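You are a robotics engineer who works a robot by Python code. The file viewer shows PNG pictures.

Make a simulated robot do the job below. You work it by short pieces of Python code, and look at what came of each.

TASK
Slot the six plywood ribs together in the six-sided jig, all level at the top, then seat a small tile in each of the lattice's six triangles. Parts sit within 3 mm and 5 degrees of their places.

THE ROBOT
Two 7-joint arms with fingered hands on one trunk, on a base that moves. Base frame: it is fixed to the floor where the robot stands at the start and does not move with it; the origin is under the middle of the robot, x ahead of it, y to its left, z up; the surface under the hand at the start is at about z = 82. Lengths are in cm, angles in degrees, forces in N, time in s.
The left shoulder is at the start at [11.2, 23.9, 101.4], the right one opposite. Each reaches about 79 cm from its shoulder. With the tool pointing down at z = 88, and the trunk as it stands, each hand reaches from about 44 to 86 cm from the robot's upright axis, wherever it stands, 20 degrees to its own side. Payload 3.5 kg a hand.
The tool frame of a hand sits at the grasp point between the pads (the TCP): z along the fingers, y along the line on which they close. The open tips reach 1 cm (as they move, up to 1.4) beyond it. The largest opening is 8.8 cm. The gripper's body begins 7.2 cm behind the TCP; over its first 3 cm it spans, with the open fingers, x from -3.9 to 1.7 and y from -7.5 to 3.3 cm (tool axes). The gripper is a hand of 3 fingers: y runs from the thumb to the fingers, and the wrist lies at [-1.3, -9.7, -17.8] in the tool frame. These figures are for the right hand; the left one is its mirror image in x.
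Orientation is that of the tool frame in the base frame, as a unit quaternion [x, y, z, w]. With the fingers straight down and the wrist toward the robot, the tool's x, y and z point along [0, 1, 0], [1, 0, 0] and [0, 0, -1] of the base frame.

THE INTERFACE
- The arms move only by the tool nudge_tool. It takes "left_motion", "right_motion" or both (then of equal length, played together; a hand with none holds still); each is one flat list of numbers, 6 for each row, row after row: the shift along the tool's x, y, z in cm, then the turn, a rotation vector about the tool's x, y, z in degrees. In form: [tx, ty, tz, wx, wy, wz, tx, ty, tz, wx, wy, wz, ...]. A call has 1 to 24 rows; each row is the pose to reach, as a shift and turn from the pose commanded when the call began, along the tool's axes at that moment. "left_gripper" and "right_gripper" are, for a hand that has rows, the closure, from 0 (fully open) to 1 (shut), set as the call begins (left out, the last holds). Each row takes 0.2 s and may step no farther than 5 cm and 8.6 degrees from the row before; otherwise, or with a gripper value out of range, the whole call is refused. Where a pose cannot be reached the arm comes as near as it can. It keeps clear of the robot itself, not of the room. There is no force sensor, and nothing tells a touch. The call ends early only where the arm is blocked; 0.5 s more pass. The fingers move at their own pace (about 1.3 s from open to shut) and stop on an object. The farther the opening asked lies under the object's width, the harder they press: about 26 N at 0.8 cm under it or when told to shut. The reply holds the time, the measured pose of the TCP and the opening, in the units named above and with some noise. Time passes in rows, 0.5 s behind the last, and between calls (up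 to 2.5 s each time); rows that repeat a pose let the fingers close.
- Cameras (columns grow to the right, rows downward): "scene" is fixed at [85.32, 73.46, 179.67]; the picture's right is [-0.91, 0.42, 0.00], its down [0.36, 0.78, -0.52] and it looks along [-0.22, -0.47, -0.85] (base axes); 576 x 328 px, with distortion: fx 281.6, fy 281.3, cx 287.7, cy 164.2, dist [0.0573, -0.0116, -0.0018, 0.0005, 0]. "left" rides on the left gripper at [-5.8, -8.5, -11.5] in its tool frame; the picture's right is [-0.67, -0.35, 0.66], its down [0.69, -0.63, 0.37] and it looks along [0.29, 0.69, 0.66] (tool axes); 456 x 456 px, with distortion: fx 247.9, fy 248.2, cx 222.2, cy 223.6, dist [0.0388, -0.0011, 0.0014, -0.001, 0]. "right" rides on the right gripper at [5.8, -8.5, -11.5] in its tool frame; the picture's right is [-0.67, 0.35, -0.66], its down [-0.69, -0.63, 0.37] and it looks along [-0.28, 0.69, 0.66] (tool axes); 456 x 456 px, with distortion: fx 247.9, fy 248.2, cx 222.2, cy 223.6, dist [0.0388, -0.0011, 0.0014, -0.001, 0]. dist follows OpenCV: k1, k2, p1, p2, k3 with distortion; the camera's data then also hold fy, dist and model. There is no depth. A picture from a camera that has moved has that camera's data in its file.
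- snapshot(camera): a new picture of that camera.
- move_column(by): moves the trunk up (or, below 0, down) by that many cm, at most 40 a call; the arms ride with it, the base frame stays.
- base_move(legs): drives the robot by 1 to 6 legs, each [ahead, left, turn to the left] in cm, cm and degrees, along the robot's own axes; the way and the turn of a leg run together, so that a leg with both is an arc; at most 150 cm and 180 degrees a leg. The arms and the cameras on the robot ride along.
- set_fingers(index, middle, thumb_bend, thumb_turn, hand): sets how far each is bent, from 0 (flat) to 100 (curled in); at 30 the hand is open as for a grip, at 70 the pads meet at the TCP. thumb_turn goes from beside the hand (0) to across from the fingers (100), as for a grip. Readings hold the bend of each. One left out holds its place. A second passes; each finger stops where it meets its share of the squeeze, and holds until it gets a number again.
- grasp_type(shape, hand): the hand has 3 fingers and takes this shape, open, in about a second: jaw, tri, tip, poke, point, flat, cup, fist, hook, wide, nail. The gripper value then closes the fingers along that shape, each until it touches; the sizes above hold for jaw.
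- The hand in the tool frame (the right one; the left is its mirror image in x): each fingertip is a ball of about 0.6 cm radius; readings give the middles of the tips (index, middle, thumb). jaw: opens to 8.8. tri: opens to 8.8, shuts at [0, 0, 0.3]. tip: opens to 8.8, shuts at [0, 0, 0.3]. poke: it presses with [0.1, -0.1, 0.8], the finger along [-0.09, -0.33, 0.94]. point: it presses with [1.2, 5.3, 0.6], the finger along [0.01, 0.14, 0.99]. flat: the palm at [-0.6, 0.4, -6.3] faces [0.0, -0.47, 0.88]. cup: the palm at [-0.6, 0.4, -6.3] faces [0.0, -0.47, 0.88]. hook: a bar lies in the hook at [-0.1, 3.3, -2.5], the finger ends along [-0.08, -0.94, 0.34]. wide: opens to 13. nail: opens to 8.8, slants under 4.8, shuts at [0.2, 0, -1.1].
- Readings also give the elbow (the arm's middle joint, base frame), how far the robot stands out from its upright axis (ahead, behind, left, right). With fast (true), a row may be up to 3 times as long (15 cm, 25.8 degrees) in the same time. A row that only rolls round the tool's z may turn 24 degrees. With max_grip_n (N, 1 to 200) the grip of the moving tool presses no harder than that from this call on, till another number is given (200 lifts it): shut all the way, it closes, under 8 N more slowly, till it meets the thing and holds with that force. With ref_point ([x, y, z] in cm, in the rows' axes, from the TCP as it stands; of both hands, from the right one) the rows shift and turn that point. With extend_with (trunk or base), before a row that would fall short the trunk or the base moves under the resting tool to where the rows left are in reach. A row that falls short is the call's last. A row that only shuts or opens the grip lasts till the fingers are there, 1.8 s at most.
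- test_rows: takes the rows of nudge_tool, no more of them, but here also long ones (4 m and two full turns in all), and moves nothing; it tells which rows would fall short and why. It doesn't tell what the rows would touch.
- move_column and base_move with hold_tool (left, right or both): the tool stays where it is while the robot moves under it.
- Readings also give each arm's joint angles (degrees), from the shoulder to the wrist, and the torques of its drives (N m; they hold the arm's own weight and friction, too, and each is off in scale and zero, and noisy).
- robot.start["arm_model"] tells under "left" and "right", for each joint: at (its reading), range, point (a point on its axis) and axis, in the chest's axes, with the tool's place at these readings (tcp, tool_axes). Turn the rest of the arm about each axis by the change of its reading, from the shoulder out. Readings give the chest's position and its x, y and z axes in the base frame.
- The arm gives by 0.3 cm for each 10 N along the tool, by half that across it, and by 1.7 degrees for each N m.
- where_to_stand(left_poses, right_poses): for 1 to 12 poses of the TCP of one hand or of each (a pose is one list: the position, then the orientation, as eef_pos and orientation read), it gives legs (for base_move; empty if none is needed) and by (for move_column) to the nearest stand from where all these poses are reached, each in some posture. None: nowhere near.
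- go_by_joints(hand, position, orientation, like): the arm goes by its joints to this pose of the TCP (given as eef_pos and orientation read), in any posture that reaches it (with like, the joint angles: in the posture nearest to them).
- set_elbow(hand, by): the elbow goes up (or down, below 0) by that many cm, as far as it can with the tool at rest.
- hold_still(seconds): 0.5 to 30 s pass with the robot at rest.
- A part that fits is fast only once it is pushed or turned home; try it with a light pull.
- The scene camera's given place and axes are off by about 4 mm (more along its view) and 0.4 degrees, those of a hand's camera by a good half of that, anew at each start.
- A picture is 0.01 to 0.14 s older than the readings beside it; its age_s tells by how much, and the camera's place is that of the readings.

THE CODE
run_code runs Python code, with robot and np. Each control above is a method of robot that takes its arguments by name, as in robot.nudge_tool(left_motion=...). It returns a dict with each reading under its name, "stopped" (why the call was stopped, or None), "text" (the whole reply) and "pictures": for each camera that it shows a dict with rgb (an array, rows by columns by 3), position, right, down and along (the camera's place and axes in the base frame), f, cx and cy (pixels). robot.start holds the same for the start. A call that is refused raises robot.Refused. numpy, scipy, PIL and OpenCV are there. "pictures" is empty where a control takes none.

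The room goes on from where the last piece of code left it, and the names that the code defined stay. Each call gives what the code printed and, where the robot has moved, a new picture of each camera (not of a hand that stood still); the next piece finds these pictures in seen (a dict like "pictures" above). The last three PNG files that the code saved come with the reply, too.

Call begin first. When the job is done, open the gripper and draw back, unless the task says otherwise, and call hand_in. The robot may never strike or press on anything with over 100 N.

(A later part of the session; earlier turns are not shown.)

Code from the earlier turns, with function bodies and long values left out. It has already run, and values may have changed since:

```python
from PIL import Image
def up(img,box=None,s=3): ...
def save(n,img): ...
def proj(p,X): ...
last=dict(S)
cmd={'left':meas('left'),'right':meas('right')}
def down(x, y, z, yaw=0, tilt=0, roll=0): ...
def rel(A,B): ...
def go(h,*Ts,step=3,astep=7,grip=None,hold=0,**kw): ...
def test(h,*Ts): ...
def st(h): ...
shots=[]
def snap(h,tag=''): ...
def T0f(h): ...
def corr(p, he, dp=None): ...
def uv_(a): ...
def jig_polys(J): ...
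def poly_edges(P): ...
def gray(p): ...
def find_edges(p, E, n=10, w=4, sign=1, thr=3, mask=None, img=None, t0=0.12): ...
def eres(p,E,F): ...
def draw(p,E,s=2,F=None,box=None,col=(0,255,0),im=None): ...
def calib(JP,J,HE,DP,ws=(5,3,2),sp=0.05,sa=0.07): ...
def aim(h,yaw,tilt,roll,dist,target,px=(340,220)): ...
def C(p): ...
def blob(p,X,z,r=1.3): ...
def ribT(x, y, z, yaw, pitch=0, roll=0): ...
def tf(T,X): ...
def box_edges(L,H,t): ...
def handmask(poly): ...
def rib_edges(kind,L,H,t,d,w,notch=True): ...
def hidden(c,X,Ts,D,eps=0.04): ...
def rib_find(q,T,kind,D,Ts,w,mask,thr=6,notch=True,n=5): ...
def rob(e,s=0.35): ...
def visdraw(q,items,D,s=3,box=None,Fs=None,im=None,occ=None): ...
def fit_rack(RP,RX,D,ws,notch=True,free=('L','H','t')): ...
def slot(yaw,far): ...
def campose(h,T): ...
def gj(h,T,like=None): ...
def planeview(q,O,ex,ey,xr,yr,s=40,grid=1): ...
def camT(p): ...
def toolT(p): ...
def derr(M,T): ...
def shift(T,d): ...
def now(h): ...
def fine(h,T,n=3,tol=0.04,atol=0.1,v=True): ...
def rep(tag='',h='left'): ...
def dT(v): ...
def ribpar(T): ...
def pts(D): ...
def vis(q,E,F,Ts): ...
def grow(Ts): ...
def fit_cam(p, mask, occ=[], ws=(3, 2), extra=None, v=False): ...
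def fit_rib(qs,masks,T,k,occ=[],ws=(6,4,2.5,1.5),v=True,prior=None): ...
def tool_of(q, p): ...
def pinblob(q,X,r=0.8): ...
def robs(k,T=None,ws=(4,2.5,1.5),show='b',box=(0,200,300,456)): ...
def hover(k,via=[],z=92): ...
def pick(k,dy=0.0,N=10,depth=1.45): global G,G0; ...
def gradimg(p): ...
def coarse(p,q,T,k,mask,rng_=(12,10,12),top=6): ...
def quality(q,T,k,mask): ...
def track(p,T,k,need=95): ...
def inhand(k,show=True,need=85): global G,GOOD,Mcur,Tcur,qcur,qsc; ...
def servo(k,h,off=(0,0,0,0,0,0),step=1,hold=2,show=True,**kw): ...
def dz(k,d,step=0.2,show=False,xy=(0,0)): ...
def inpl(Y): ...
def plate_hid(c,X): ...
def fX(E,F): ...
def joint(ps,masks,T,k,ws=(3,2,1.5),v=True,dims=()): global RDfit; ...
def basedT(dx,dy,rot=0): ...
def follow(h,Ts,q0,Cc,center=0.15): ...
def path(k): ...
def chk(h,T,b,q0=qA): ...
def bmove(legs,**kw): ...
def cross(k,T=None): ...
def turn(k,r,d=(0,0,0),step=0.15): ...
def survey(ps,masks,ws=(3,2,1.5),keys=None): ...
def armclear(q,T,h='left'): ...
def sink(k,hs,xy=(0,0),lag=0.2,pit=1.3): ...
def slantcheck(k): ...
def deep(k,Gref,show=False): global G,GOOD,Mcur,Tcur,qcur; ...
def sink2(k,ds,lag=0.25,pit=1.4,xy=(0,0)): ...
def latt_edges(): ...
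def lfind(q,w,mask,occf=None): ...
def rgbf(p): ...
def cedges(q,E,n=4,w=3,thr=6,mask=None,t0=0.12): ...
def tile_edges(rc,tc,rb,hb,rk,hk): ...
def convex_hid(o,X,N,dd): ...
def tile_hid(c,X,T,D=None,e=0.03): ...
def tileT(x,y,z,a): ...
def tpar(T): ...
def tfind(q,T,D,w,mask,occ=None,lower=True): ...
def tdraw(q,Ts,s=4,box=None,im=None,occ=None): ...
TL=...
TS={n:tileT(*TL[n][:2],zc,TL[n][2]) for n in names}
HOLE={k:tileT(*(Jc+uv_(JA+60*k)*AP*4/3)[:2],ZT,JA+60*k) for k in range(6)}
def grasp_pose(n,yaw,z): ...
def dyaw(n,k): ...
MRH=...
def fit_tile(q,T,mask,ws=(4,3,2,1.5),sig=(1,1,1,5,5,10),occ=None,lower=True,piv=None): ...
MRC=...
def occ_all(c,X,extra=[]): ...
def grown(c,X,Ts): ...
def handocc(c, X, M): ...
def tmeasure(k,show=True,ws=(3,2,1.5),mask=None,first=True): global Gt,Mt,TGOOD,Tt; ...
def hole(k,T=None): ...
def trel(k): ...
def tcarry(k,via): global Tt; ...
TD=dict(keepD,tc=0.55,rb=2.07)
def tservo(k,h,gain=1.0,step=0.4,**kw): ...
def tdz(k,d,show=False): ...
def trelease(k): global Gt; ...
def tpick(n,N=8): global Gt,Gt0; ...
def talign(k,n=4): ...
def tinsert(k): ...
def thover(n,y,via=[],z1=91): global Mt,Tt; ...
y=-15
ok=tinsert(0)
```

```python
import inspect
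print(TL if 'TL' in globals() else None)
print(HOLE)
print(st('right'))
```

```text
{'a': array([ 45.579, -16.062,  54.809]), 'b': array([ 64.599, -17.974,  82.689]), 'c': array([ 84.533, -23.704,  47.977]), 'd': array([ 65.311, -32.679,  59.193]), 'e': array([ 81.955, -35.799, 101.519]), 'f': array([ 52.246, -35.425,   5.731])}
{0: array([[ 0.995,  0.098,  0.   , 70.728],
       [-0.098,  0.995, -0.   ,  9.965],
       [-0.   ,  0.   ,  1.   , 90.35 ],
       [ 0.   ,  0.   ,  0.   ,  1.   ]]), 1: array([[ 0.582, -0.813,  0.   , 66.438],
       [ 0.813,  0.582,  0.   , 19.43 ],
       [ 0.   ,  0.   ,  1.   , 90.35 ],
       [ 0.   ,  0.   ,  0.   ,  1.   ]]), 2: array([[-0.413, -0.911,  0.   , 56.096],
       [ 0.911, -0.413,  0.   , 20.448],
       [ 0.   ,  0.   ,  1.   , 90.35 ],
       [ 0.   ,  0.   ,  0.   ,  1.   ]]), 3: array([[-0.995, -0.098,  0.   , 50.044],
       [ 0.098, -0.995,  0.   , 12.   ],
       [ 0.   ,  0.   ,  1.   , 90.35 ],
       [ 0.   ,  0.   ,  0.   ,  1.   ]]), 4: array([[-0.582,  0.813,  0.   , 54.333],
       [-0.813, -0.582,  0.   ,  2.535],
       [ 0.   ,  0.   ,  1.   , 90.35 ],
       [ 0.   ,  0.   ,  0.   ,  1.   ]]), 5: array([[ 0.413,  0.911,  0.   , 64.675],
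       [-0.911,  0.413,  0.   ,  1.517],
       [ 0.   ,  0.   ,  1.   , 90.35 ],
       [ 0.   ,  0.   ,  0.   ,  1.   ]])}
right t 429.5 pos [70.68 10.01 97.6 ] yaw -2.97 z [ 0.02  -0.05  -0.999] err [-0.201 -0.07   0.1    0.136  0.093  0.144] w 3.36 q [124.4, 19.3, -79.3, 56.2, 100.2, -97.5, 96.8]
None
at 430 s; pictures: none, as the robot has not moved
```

```python
def plan_test(n,k,y,pre,post):
    G=grasp_pose(n,y,85.7);d=dyaw(n,k)
    Td=down(HOLE[k][0,3],HOLE[k][1,3],94.1,y+d)
    Tl=shift(Td,[0,0,-2.6])
    L=pre+[grasp_pose(n,y,91),G,grasp_pose(n,y,91)]+post+[down(Td[0,3],Td[1,3],97,y+d),Tl,shift(Tl,[0,0,6])]
    t=test('right',*L)
    return t
for y in (-10,0,10):
    print('c',y,plan_test('c',5,y,[down(70,-10,97.5,0),down(78,-22,93,0)],[down(75,-15,97,0)])[:400])
for y in (0,15,30,45):
    print('a',y,plan_test('a',3,y,[down(60,-15,97.5,y)],[down(47,-14,97,y)])[:400])
for y in (0,15,30,45):
    print('f',y,plan_test('f',4,y,[down(60,-20,97.5,y)],[down(53,-18,97,y)])[:400])
```

```text
c -10 every row is in reach
right fingertips at the last pose, as now bent (base frame): [[66.9, 2.1, 97.2], [66.8, 0.5, 97.2], [62.0, 1.7, 97.2]]
c 0 every row is in reach
right fingertips at the last pose, as now bent (base frame): [[66.8, 2.5, 97.2], [66.9, 0.9, 97.2], [62.1, 1.3, 97.2]]
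c 10 every row is in reach
right fingertips at the last pose, as now bent (base frame): [[66.6, 2.8, 97.2], [67.0, 1.3, 97.2], [62.1, 0.9, 97.2]]
a 0 right hand would fall short: row 2, 3, 4, 5 (row 2: joint 4 at its end (1 is at the shoulder); short by 4.0 cm and 0.0 degrees; another posture of the arm reaches the last pose; with extend_with the robot looks for a place from which the rows are in reach)
right fingertips at the last pose, as now bent (base frame): [[52.2, 12.6, 97.2], [52.2, 11.0, 97.3], [47.4, 12.1, 97.3]]
a 15 right hand would fall short: row 2, 3, 4, 5 (row 2: joint 4 at its end (1 is at the shoulder); short by 3.4 cm and 0.0 degrees; another posture of the arm reaches the last pose; with extend_with the robot looks for a place from which the rows are in reach)
right fingertips at the last pose, as now bent (base frame): [[52.0, 13.2, 97.2], [52.4, 11.7, 97.3], [47.5, 11.4, 97.3]]
a 30 right hand would fall short: row 2, 3, 4 (row 2: joint 4 at its end (1 is at the shoulder); short by 1.8 cm and 0.0 degrees; another posture of the arm reaches the last pose; with extend_with the robot looks for a place from which the rows are in reach)
right fingertips at the last pose, as now bent (base frame): [[51.6, 13.7, 97.2], [52.4, 12.3, 97.3], [47.7, 10.8, 97.2]]
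a 45 every row is in reach
right fingertips at the last pose, as now bent (base frame): [[51.1, 14.1, 97.2], [52.2, 13.0, 97.3], [48.1, 10.3, 97.2]]
f 0 every row is in reach
right fingertips at the last pose, as now bent (base frame): [[56.6, 2.7, 97.1], [56.3, 1.2, 97.2], [51.7, 3.1, 97.2]]
f 15 every row is in reach
right fingertips at the last pose, as now bent (base frame): [[56.5, 3.3, 97.1], [56.6, 1.7, 97.2], [51.7, 2.4, 97.2]]
f 30 every row is in reach
right fingertips at the last pose, as now bent (base frame): [[56.2, 3.9, 97.1], [56.7, 2.4, 97.2], [51.8, 1.8, 97.2]]
f 45 every row is in reach
right fingertips at the last pose, as now bent (base frame): [[55.8, 4.4, 97.1], [56.7, 3.0, 97.2], [52.1, 1.2, 97.2]]
at 430 s; pictures: scene
```

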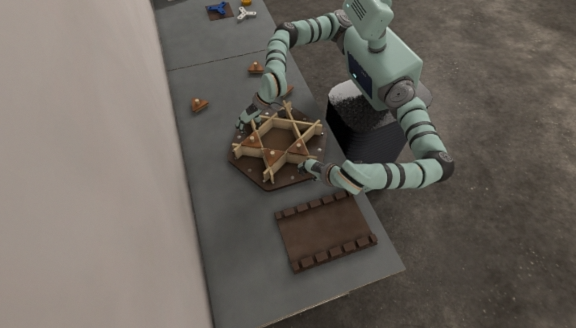

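```python
thover('c',0,[down(70,-10,97.5,0),down(78,-22,93,0)],z1=91)
```

```text
right t 434.2 pos [ 84.29 -23.5   89.09] yaw -0.00 z [ 0.001  0.001 -1.   ] err [-0.193  0.054  0.09   0.081 -0.081  0.   ] w 3.36 q [101.8, 42.8, -66.7, 36.3, 95.1, -69.5, 36.6]
[ 84.471 -23.586  84.479  48.37    0.001   0.024] [ 84.533 -23.704  84.42   47.977   0.      0.   ] 53 76 [0.015 0.047 0.066 0.098 0.099 0.465] tool err [-0.225  0.024  0.086  0.175 -0.1    0.097]
at 434 s; pictures: scene, right, a.png
```

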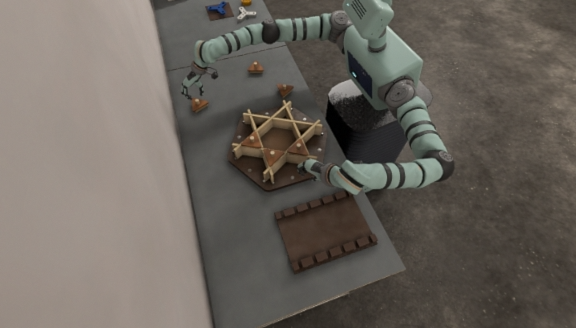

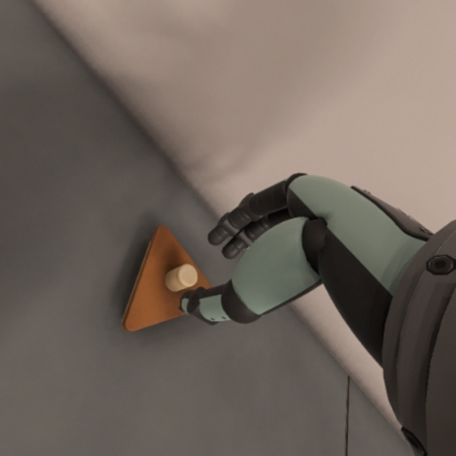

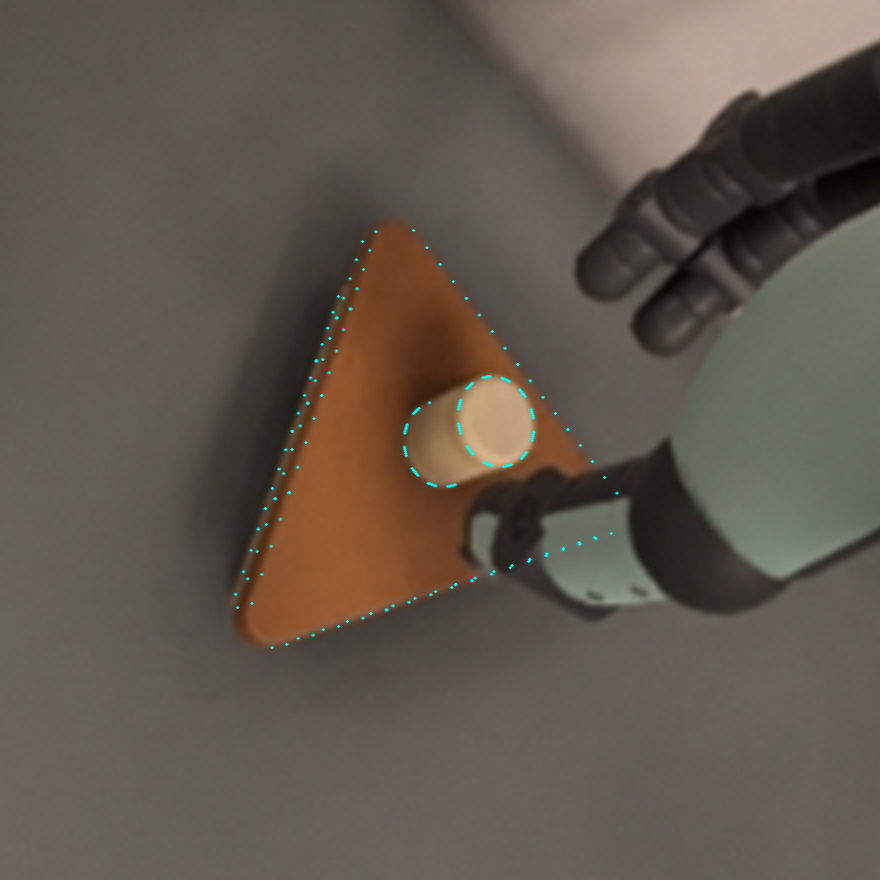

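```python
tpick('c')
```

```text
0.74 [[0.48, 0.86, 0.36], [-0.87, 1.15, 0.32], [-0.13, -1.0, 0.31]]
0.74 [[0.48, 0.86, 0.36], [-0.87, 1.15, 0.32], [-0.08, -0.97, 0.41]]
in hand [-0.29   0.041  1.336] [-5.857  3.734 -2.506] 28 36
at 440 s; pictures: scene, right, b.png
```

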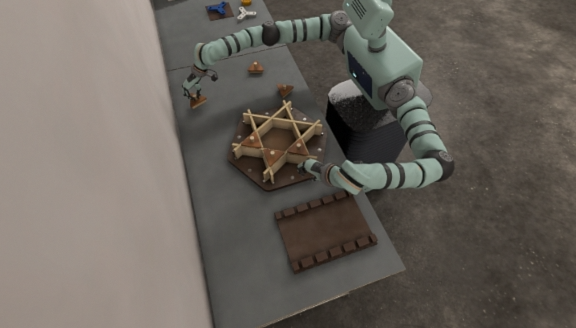

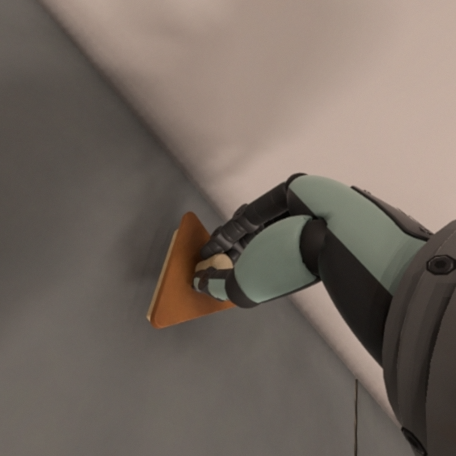

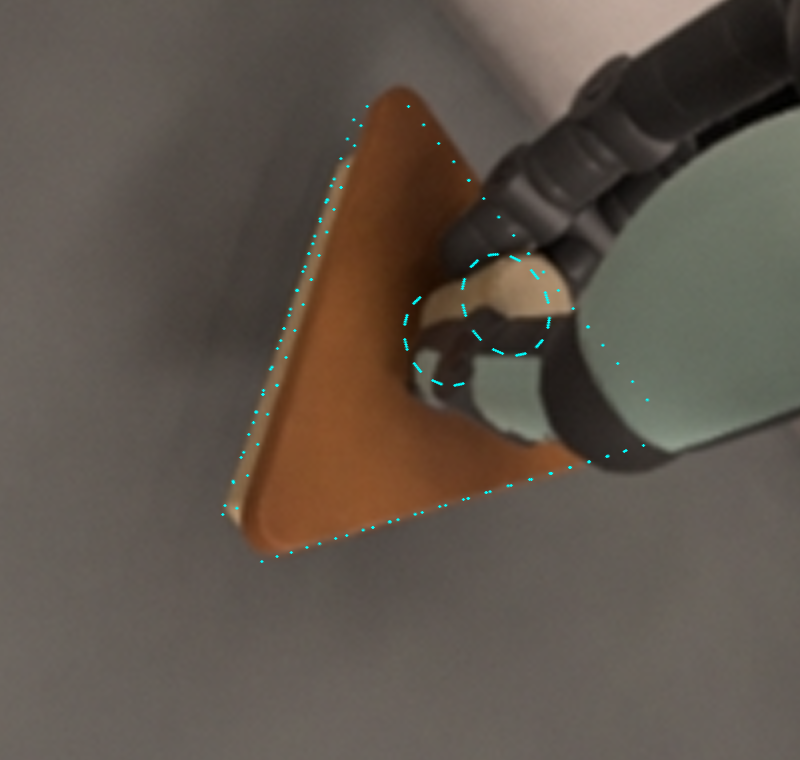

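```python
print(TD)
p=now('right');rgbf(p);M=toolT(p)
res=[]
rng=np.random.default_rng(0)
for i in range(25):
    x=np.r_[rng.normal(0,.2,3)*[1,1,.5],rng.normal(0,7,2),rng.normal(0,3)]
    T0=M@Gt0@dT(x)
    try:
        T,g,m,sd=fit_tile(C(p),T0,MRC,ws=(6,4,3,2,1.5),sig=(.3,.3,.15,8,8,10),piv=np.array([0,0,1.]))
        G=np.linalg.inv(M)@T;res.append((g,m,G,T))
    except Exception as e: print(e)
res.sort(key=lambda r:-r[0])
for g,m,G,T in res[:10]: print(g,m,G[:3,3],rel(Gt0,G)[3:])
save('a.png',np.hstack([tdraw(C(p),[res[0][3]],5,(120,190,280,350)),up(p['rgb'],(120,190,280,350),5)]))
```

```text
{'rc': 2.5, 'tc': 0.55, 'rb': 2.07, 'hb': 2.12, 'rk': 0.79, 'hk': 1.83}
46 50 [-0.366  0.074  1.115] [ 0.859  1.765 -3.285]
46 49 [-0.353  0.062  1.082] [ 0.835  2.103 -3.372]
46 50 [-0.356  0.067  1.089] [ 0.93   2.13  -3.401]
45 50 [-0.375  0.081  1.137] [ 0.929  1.508 -3.234]
44 49 [-0.396  0.106  1.201] [ 0.473  0.873 -2.903]
44 49 [-0.389  0.094  1.178] [ 0.563  1.    -2.992]
43 49 [-0.397  0.106  1.201] [ 0.456  0.9   -2.91 ]
34 42 [-0.51   0.266  1.45 ] [-9.252  0.906 -1.115]
31 40 [-0.3    0.099  1.415] [-10.107  -2.219   0.019]
22 30 [0.224 0.084 1.34 ] [ 0.812 12.484  8.903]
at 440 s; pictures: a.png
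```

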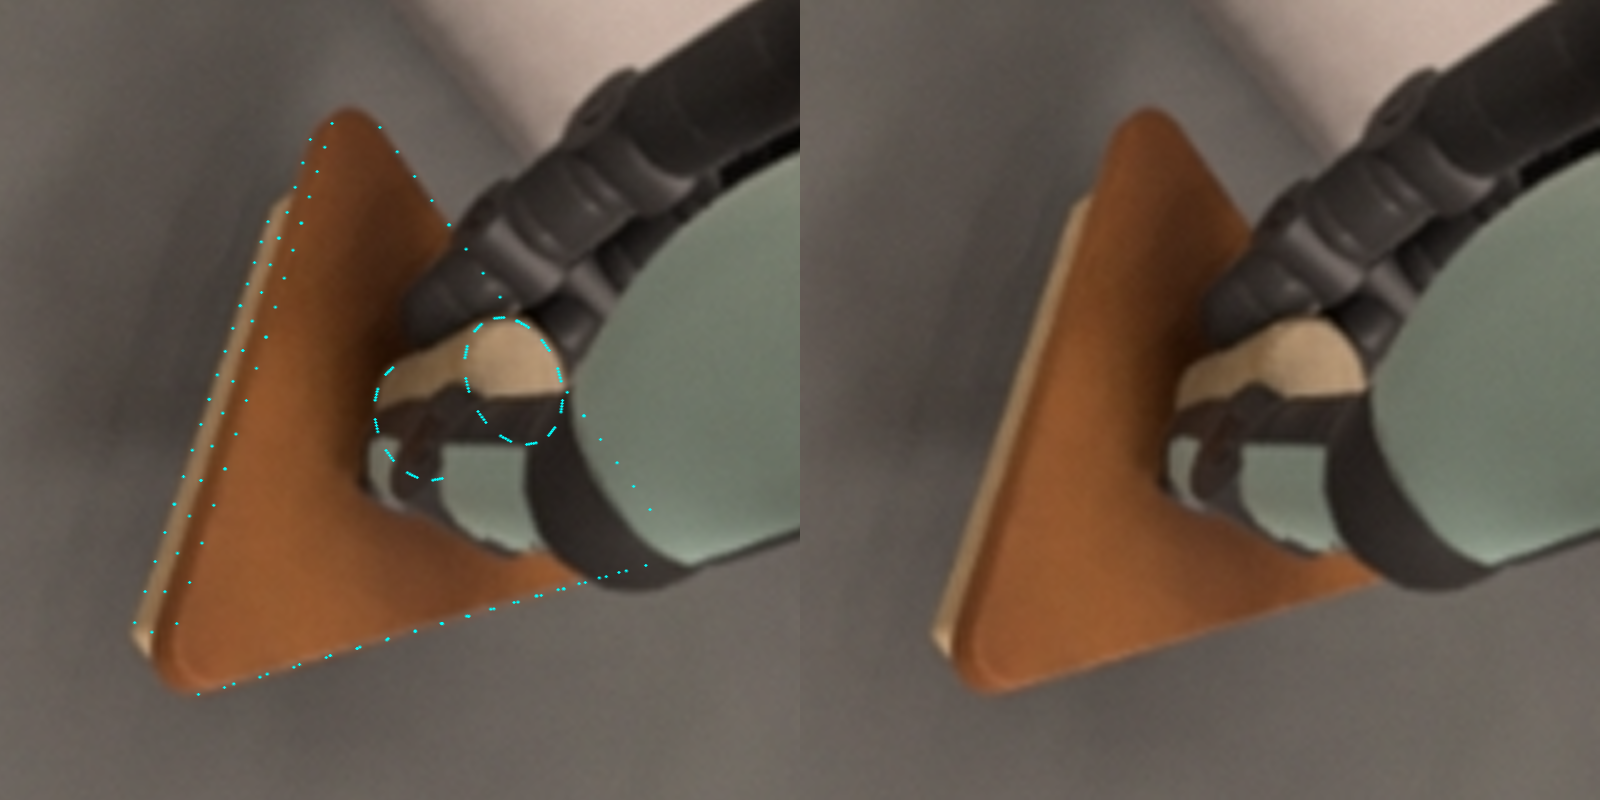

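```python
Gt=res[3][2].copy()
tcarry(5,[91,down(75,-15,97,0)])
```

```text
right t 444.9 pos [64.6   1.89 93.93] yaw 9.16 z [ 0.03   0.019 -0.999] err [ 0.097  0.031  0.043  0.313 -0.074 -0.052] w 0.53 q [115.0, 45.1, -77.3, 97.9, 93.4, -89.7, 100.1]
[44.73, -28.82, 111.16]
  good [39, 43] of [46, 72] latt [117, 298] sd [0.02 0.03 0.04 0.57 0.8  0.49] in hand [-0.391  0.128  1.193] [ 1.542  1.414 -3.872] tool err [-0.038  0.173 -0.057]
  TILE vs hole [ 0.149  0.087  2.287  0.637 -0.375 -0.607] plug tip [0.164 0.113] w 0.53 tq [14.01, 3.53, 5.48, -1.55]
at 445 s; pictures: scene, right, a.png
```

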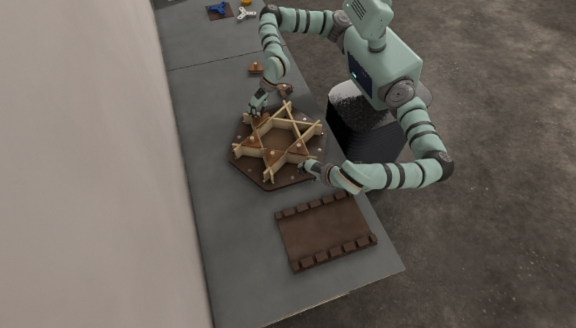

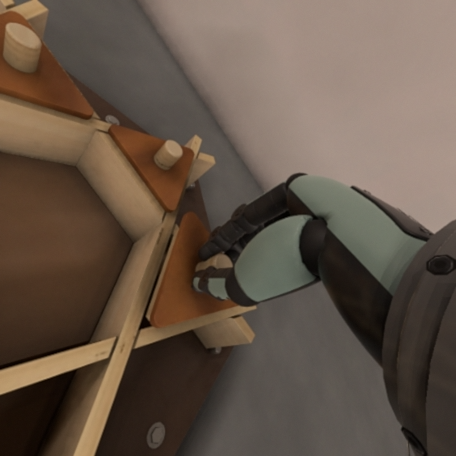

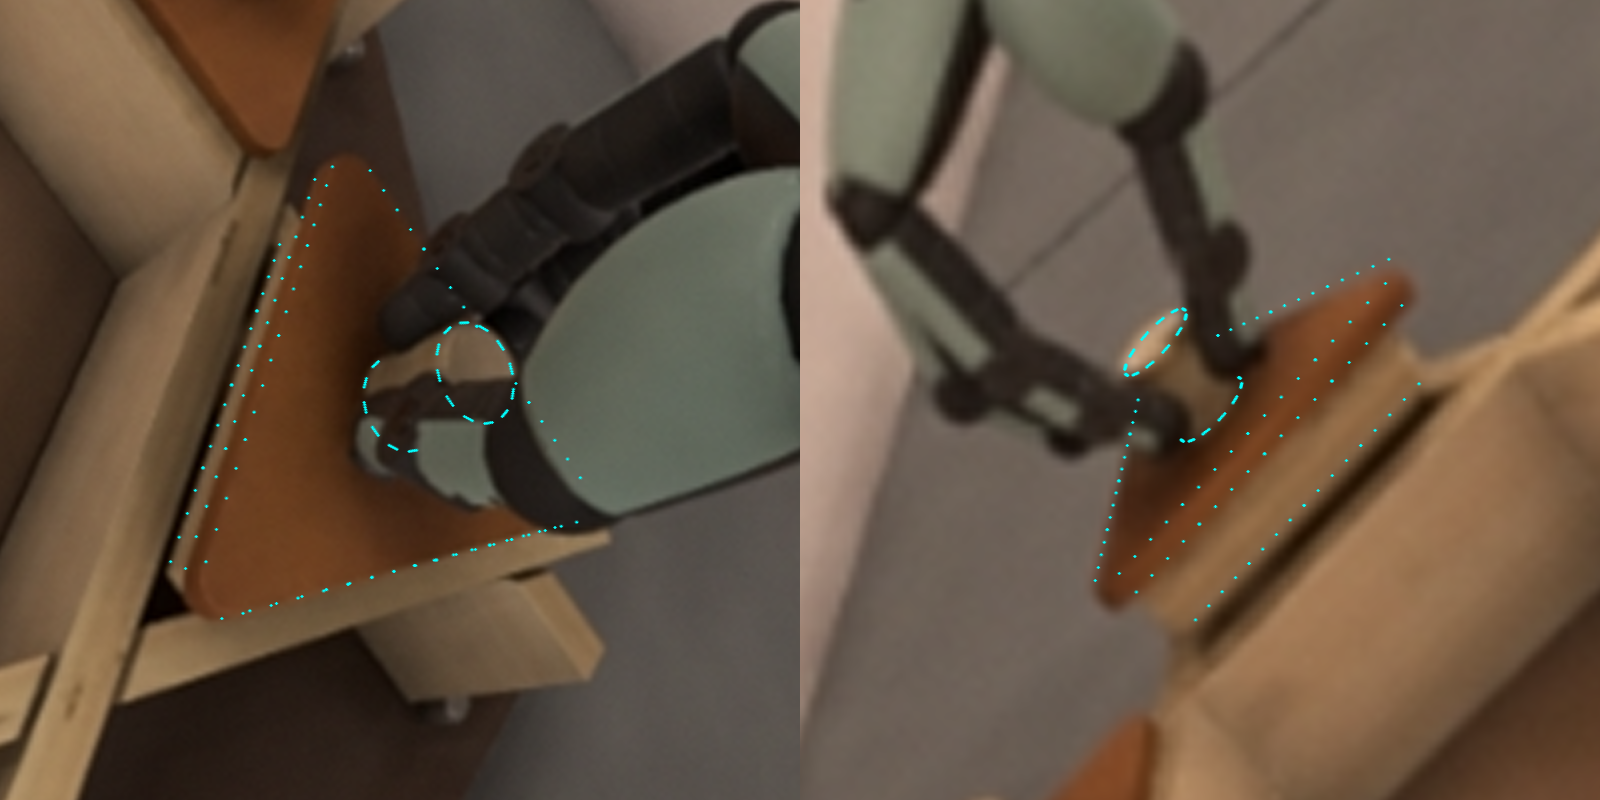

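```python
ok=talign(5);print(ok,last['right_fingertips'])
```

```text
good [40, 40] of [48, 75] latt [109, 297] sd [0.02 0.03 0.03 0.55 0.58 0.41] in hand [-0.41   0.137  1.253] [ 0.378 -0.081 -3.232] tool err [-0.06   0.109 -0.031]
  TILE vs hole [-0.057 -0.039  2.    -1.047 -1.373  0.526] plug tip [-0.001 -0.08 ] w 0.53 tq [14.74, 3.86, 5.33, -1.66]
True [[0.62, 0.74, 0.32], [-0.99, 1.2, 0.35], [-0.08, -0.97, 0.41]]
at 446 s; pictures: scene
```

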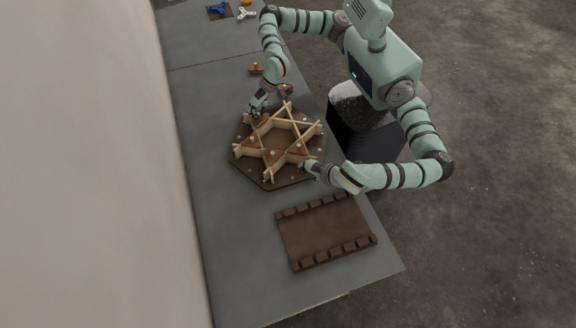

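```python
ok=tinsert(5);print(ok)
```

```text
good [31, 43] of [36, 59] latt [108, 296] sd [0.02 0.03 0.04 0.83 0.75 0.47] in hand [-0.402  0.133  1.231] [ 0.522 -0.399 -3.492] tool err [-0.122  0.08   0.027]
  TILE vs hole [-0.113  0.005  1.379 -0.847 -1.747  0.311] plug tip [-0.043 -0.029] w 0.53 tq [14.48, 3.55, 5.44, -1.44]
  good [32, 41] of [36, 60] latt [69, 296] sd [0.02 0.04 0.04 0.91 0.8  0.49] in hand [-0.365  0.111  1.187] [ 0.572 -0.288 -3.942] tool err [-0.027  0.031 -0.133]
  TILE vs hole [-0.089 -0.058  0.563 -0.768 -1.627 -0.031] plug tip [-0.023 -0.089] w 0.66 tq [14.04, 3.5, 5.33, -1.32]
  good [36, 33] of [45, 57] latt [94, 298] sd [0.02 0.03 0.05 1.1  1.08 0.44] in hand [-0.367  0.121  1.134] [-0.119  1.771 -3.534] tool err [-0.043  0.05   0.117]
  TILE vs hole [-0.077 -0.041  0.083 -1.55   0.367  0.175] plug tip [-0.092 -0.103] w 0.6 tq [12.49, 3.55, 4.3, -1.32]
torque drop 1.549999999999999
True
at 449 s; pictures: scene, right, a.png
```

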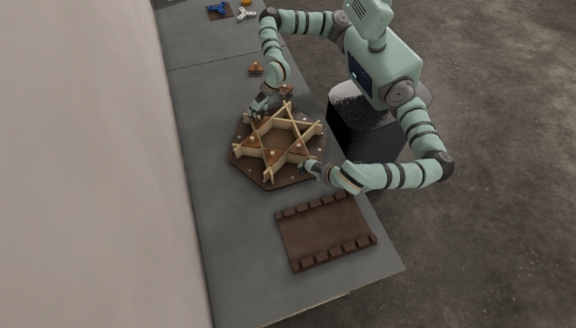

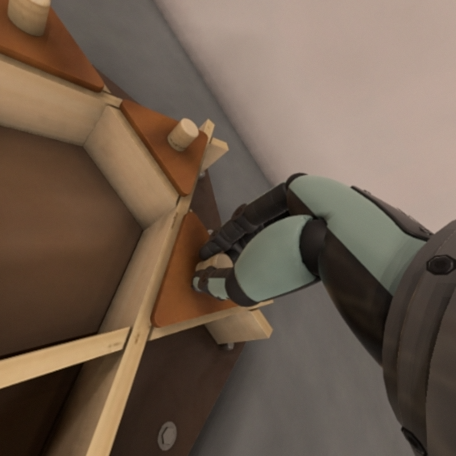

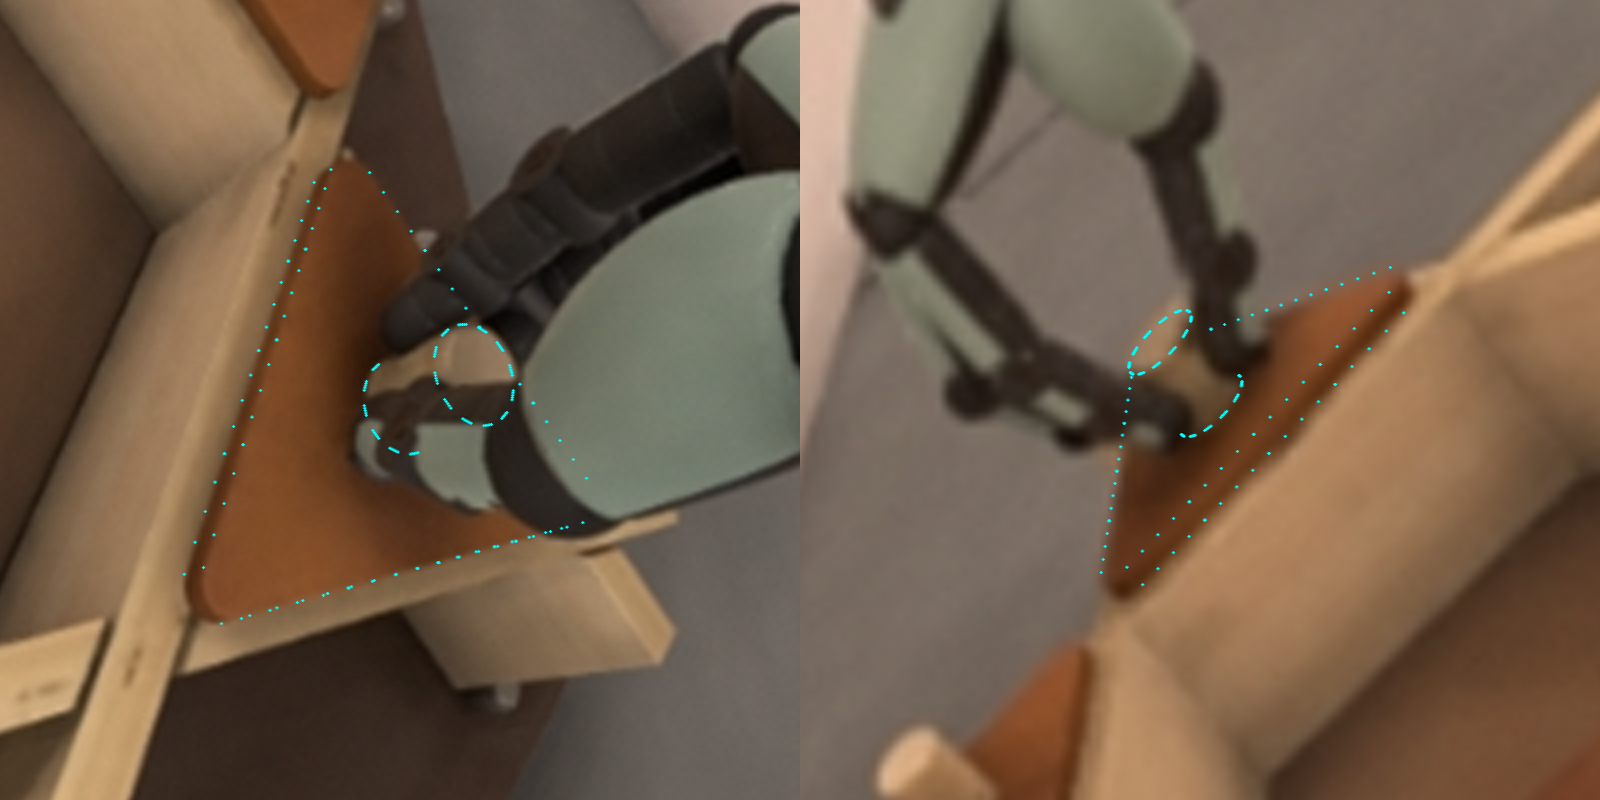

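```python
trelease(5)
```

```text
good [58, 59] of [69, 97] latt [123, 301] sd [0.02 0.03 0.03 0.56 0.57 0.58] in hand [-0.468  0.128  5.181] [ 1.12   1.758 -3.594] tool err [-0.172  0.101  0.046]
  TILE vs hole [-0.078 -0.075  0.117 -0.279  0.447  0.216] plug tip [-0.096 -0.086] w 3.56 tq [14.21, 4.02, 5.15, -1.46]
at 454 s; pictures: scene, right, a.png
```

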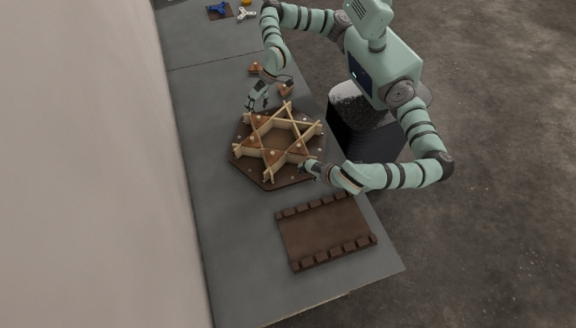

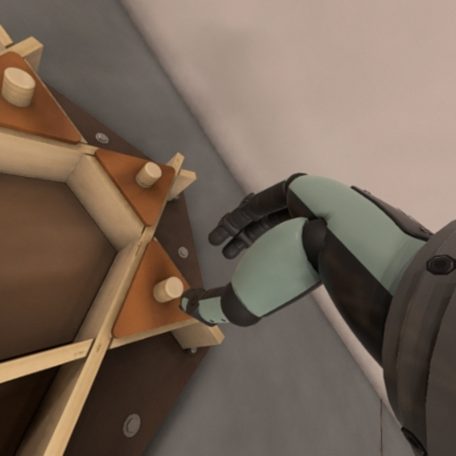

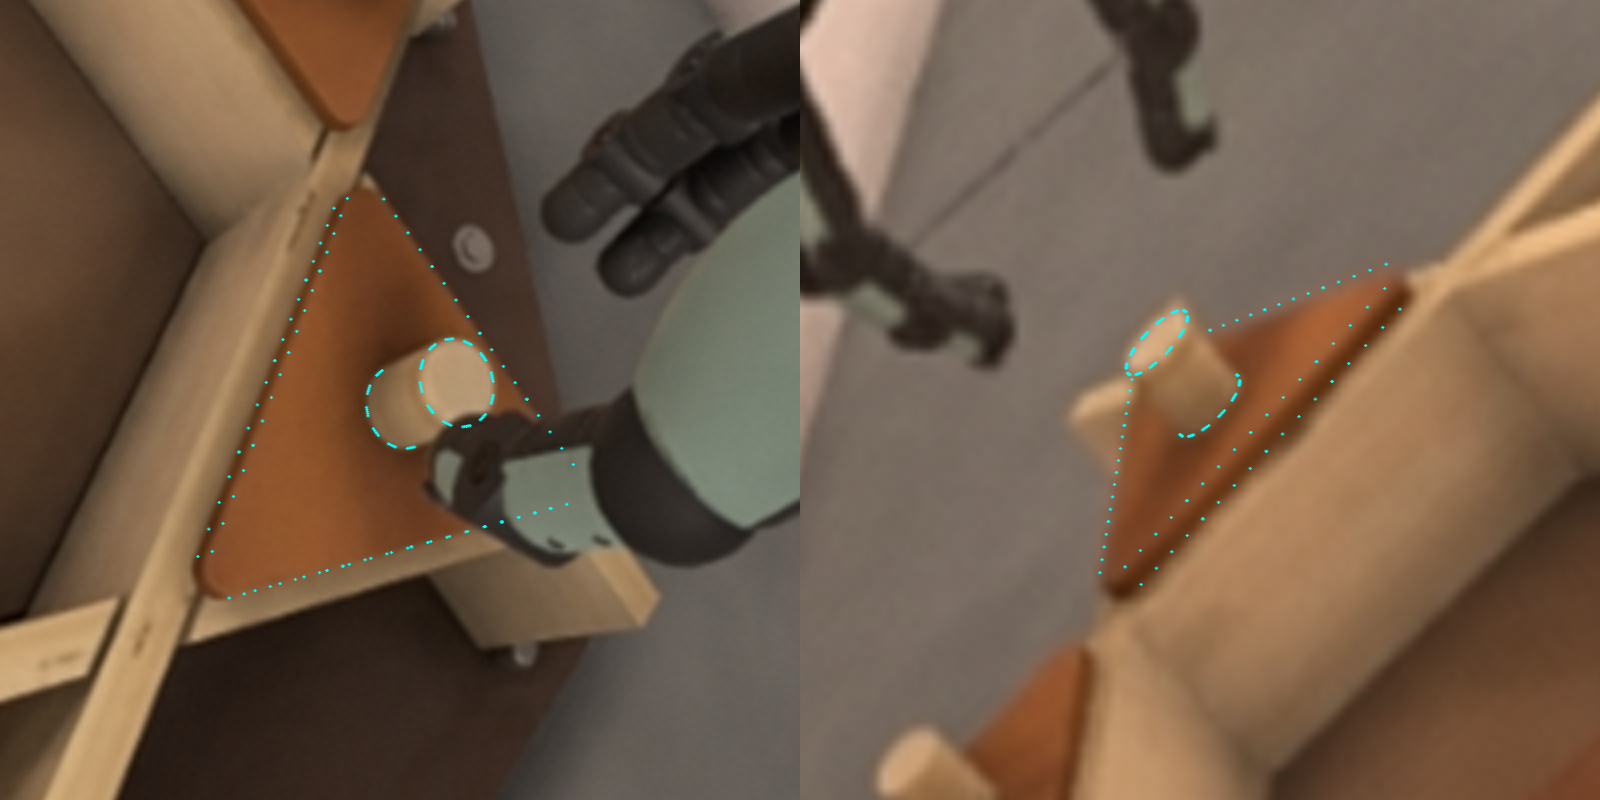

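```python
st('right')
for y in (35,40,45,50,55):
    print('a',y,plan_test('a',3,y,[down(60,-15,97.5,y)],[down(47,-14,97,y)])[:260])
print(last['left_eef_pos'] if 'left_eef_pos' in last else list(last.keys()))
```

```text
right t 453.8 pos [64.38  1.79 97.38] yaw 9.91 z [ 0.032  0.004 -0.999] err [-0.107  0.077 -0.12  -0.174 -0.052  0.122] w 3.56 q [118.6, 45.8, -75.8, 96.2, 98.6, -92.6, 97.8]
a 35 right hand would fall short: row 2, 3, 4 (row 2: joint 4 at its end (1 is at the shoulder); short by 1.5 cm and 0.0 degrees; another posture of the arm reaches the last pose; with extend_with the robot looks for a place from which the rows are in reach)
right 
a 40 right hand would fall short: row 3, 4 (row 3: joint 4 at its end (1 is at the shoulder); short by 2.7 cm and 0.0 degrees; another posture of the arm reaches the last pose; with extend_with the robot looks for a place from which the rows are in reach)
right fin
a 45 every row is in reach
right fingertips at the last pose, as now bent (base frame): [[51.2, 14.0, 97.2], [52.3, 13.0, 97.2], [48.1, 10.3, 97.3]]
a 50 every row is in reach
right fingertips at the last pose, as now bent (base frame): [[51.0, 14.1, 97.2], [52.2, 13.2, 97.2], [48.3, 10.1, 97.3]]
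a 55 every row is in reach
right fingertips at the last pose, as now bent (base frame): [[50.8, 14.2, 97.2], [52.1, 13.4, 97.2], [48.4, 10.0, 97.3]]
[60.75, 37.1, 99.97]
at 454 s; pictures: scene
```

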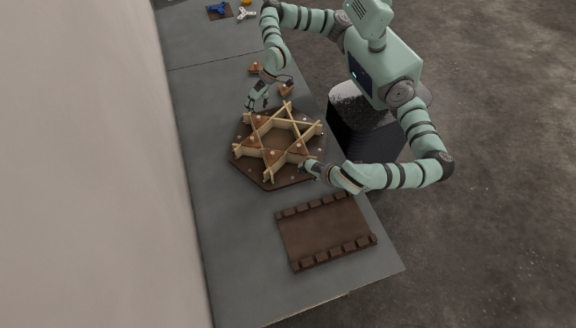

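```python
thover('a',50,[down(60,-15,97.5,50)],z1=92);print(last['right_elbow'])
pl=snap('left','obs');shots.pop();print(proj(C(pl),np.array([HOLE[3][:3,3],HOLE[4][:3,3]])))
```

```text
right t 457.9 pos [ 45.45 -15.95  89.16] yaw 50.12 z [ 0.001  0.008 -1.   ] err [ 0.018  0.054  0.16   0.47  -0.049  0.122] w 3.56 q [80.4, 98.1, -55.3, 143.7, 103.1, -56.0, 37.2]
[ 45.566 -15.936  84.523  54.87    0.013   0.004] [ 45.579 -16.062  84.42   54.809   0.      0.   ] 65 81 [0.028 0.022 0.056 0.099 0.098 0.308] tool err [ 0.073  0.081  0.126  0.378 -0.164  0.194]
[25.74, -49.2, 109.55]
[[389.122  72.747]
 [337.845  65.362]]
at 458 s; pictures: scene, right, a.png
```

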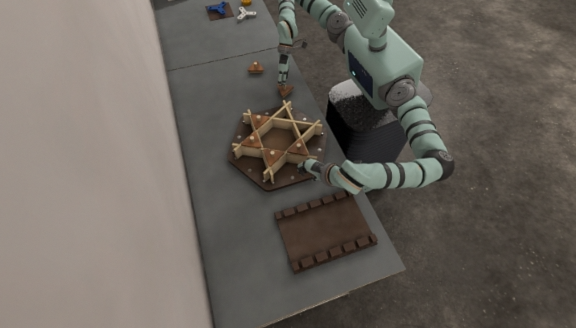

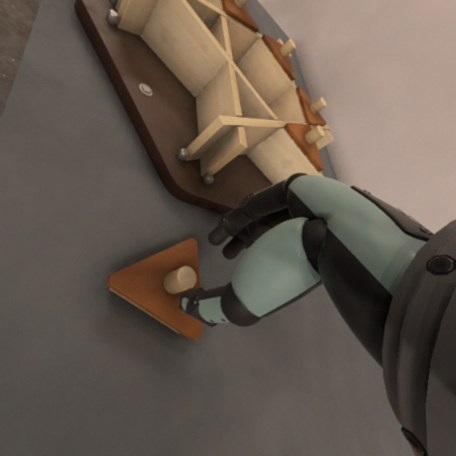

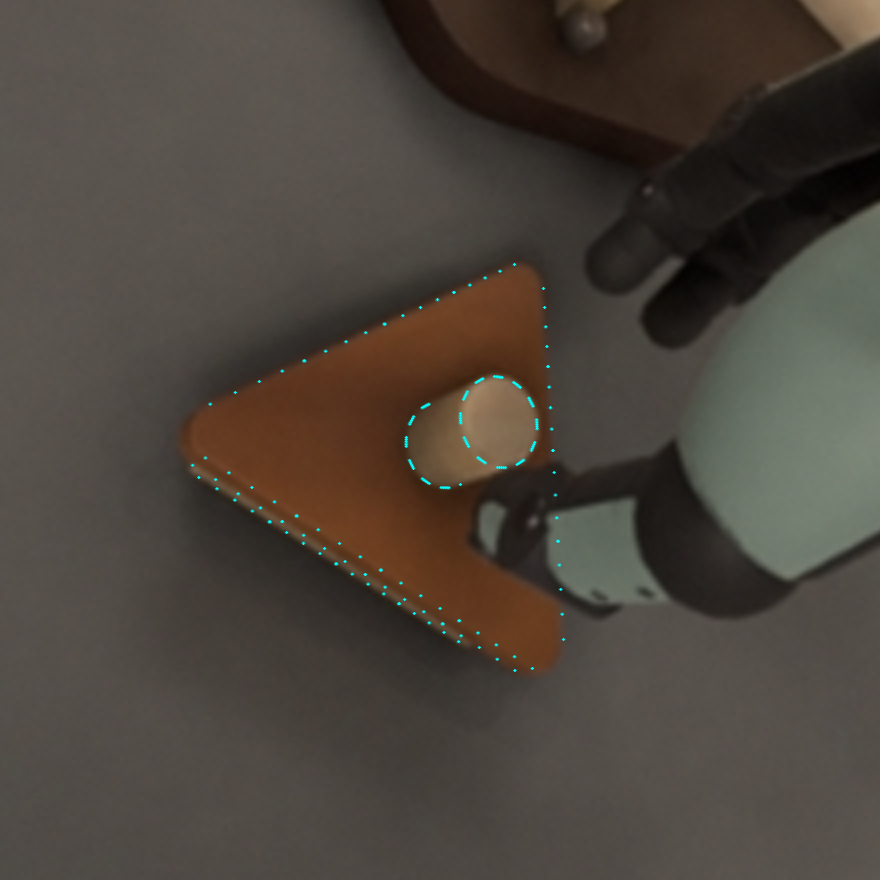

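```python
def refit_hand(N=20):
    global Gt
    p=now('right');rgbf(p);M=toolT(p);res=[];rng=np.random.default_rng(0)
    for i in range(N):
        x=np.r_[rng.normal(0,.2,3)*[1,1,.5],rng.normal(0,4,2),rng.normal(0,3)]
        try:
            T,g,m,sd=fit_tile(C(p),M@Gt0@dT(x),MRC,ws=(6,4,3,2,1.5),sig=(.25,.25,.1,5,5,10),piv=np.array([0,0,1.]))
            res.append((g,m,np.linalg.inv(M)@T,T))
        except Exception as e: pass
    res.sort(key=lambda r:-r[0])
    for g,m,G,T in res[:5]: print(g,m,G[:3,3],rel(Gt0,G)[3:])
    Gt=res[0][2].copy();save('b.png',tdraw(C(p),[res[0][3]],4,(90,190,290,380)))
try: tpick('a')
except AssertionError: print('weak fit')
refit_hand()
```

```text
0.8 [[0.48, 0.73, 0.49], [-1.01, 0.83, 0.31], [-0.02, -1.42, 0.16]]
0.81 [[0.48, 0.73, 0.49], [-1.01, 0.83, 0.31], [-0.02, -1.42, 0.16]]
in hand [-0.212 -0.121  1.337] [ 0.449  1.707 -3.143] 41 59
45 59 [-0.175 -0.216  1.161] [-0.175  0.67  -3.19 ]
45 59 [-0.174 -0.218  1.155] [-0.33   0.658 -3.226]
45 58 [-0.188 -0.192  1.209] [ 0.076  0.853 -3.153]
43 59 [-0.188 -0.187  1.226] [ 0.588  0.716 -2.958]
42 59 [-0.188 -0.185  1.23 ] [ 0.558  0.723 -2.967]
at 464 s; pictures: scene, right, b.png
```

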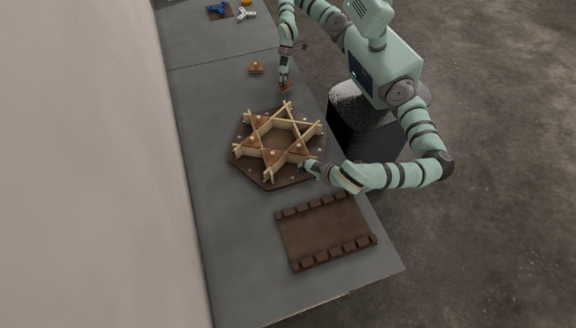

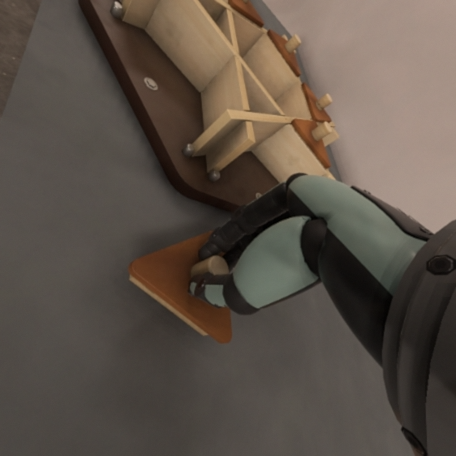

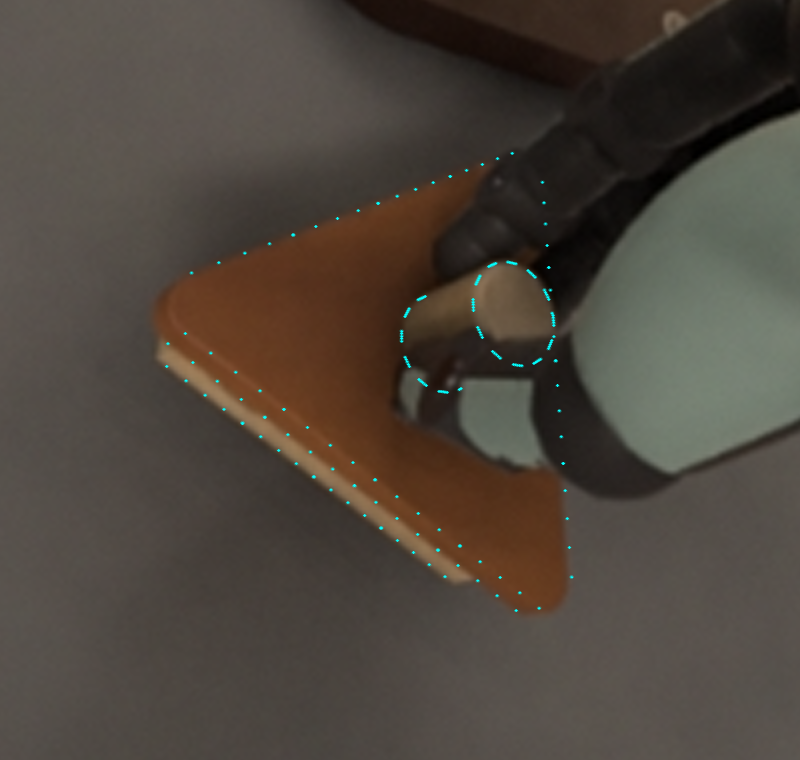

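```python
TLo=down(58,37,100,-75,-12);t=test('left',TLo);print(t[:200])
if 'every row' in t: go('left',TLo,hold=1)
st('left')
pl=snap('left','obs');shots.pop();print(proj(C(pl),np.array([HOLE[3][:3,3],HOLE[4][:3,3]])))
tcarry(3,[96,down(47,-13,97,50)])
```

```text
every row is in reach
left fingertips at the last pose, as now bent (base frame): [[57.7, 35.4, 100.0], [59.3, 35.7, 100.0], [57.5, 38.3, 99.5]]
left t 465.4 pos [ 57.94  37.18 100.06] yaw -74.88 z [ 0.057 -0.199 -0.978] err [-0.06   0.18   0.06   0.09  -0.13   0.152] w 1.89 q [65.5, 89.9, -23.5, 84.0, 165.3, -101.6, -23.8]
[[313.429 117.428]
 [275.334 113.843]]
right t 469.8 pos [49.91 12.3  93.98] yaw 53.16 z [ 0.008  0.018 -1.   ] err [-0.119  0.043  0.065 -0.004 -0.24   0.218] w 0.91 q [109.3, 35.9, -62.9, 111.7, 96.7, -86.2, 74.8]
[46.75, -24.73, 106.76]
  good [37, 52] of [59, 64] latt [148, 184] sd [0.02 0.02 0.02 0.48 0.41 0.32] in hand [-0.273 -0.116  1.377] [ 1.377  2.255 -4.24 ] tool err [-0.093  0.168 -0.109]
  TILE vs hole [ 0.19   0.072  2.075  1.396  1.397 -0.866] plug tip [0.134 0.128] w 0.91 tq [12.79, 3.89, 5.52, -1.11]
at 470 s; pictures: scene, right, left, a.png
```

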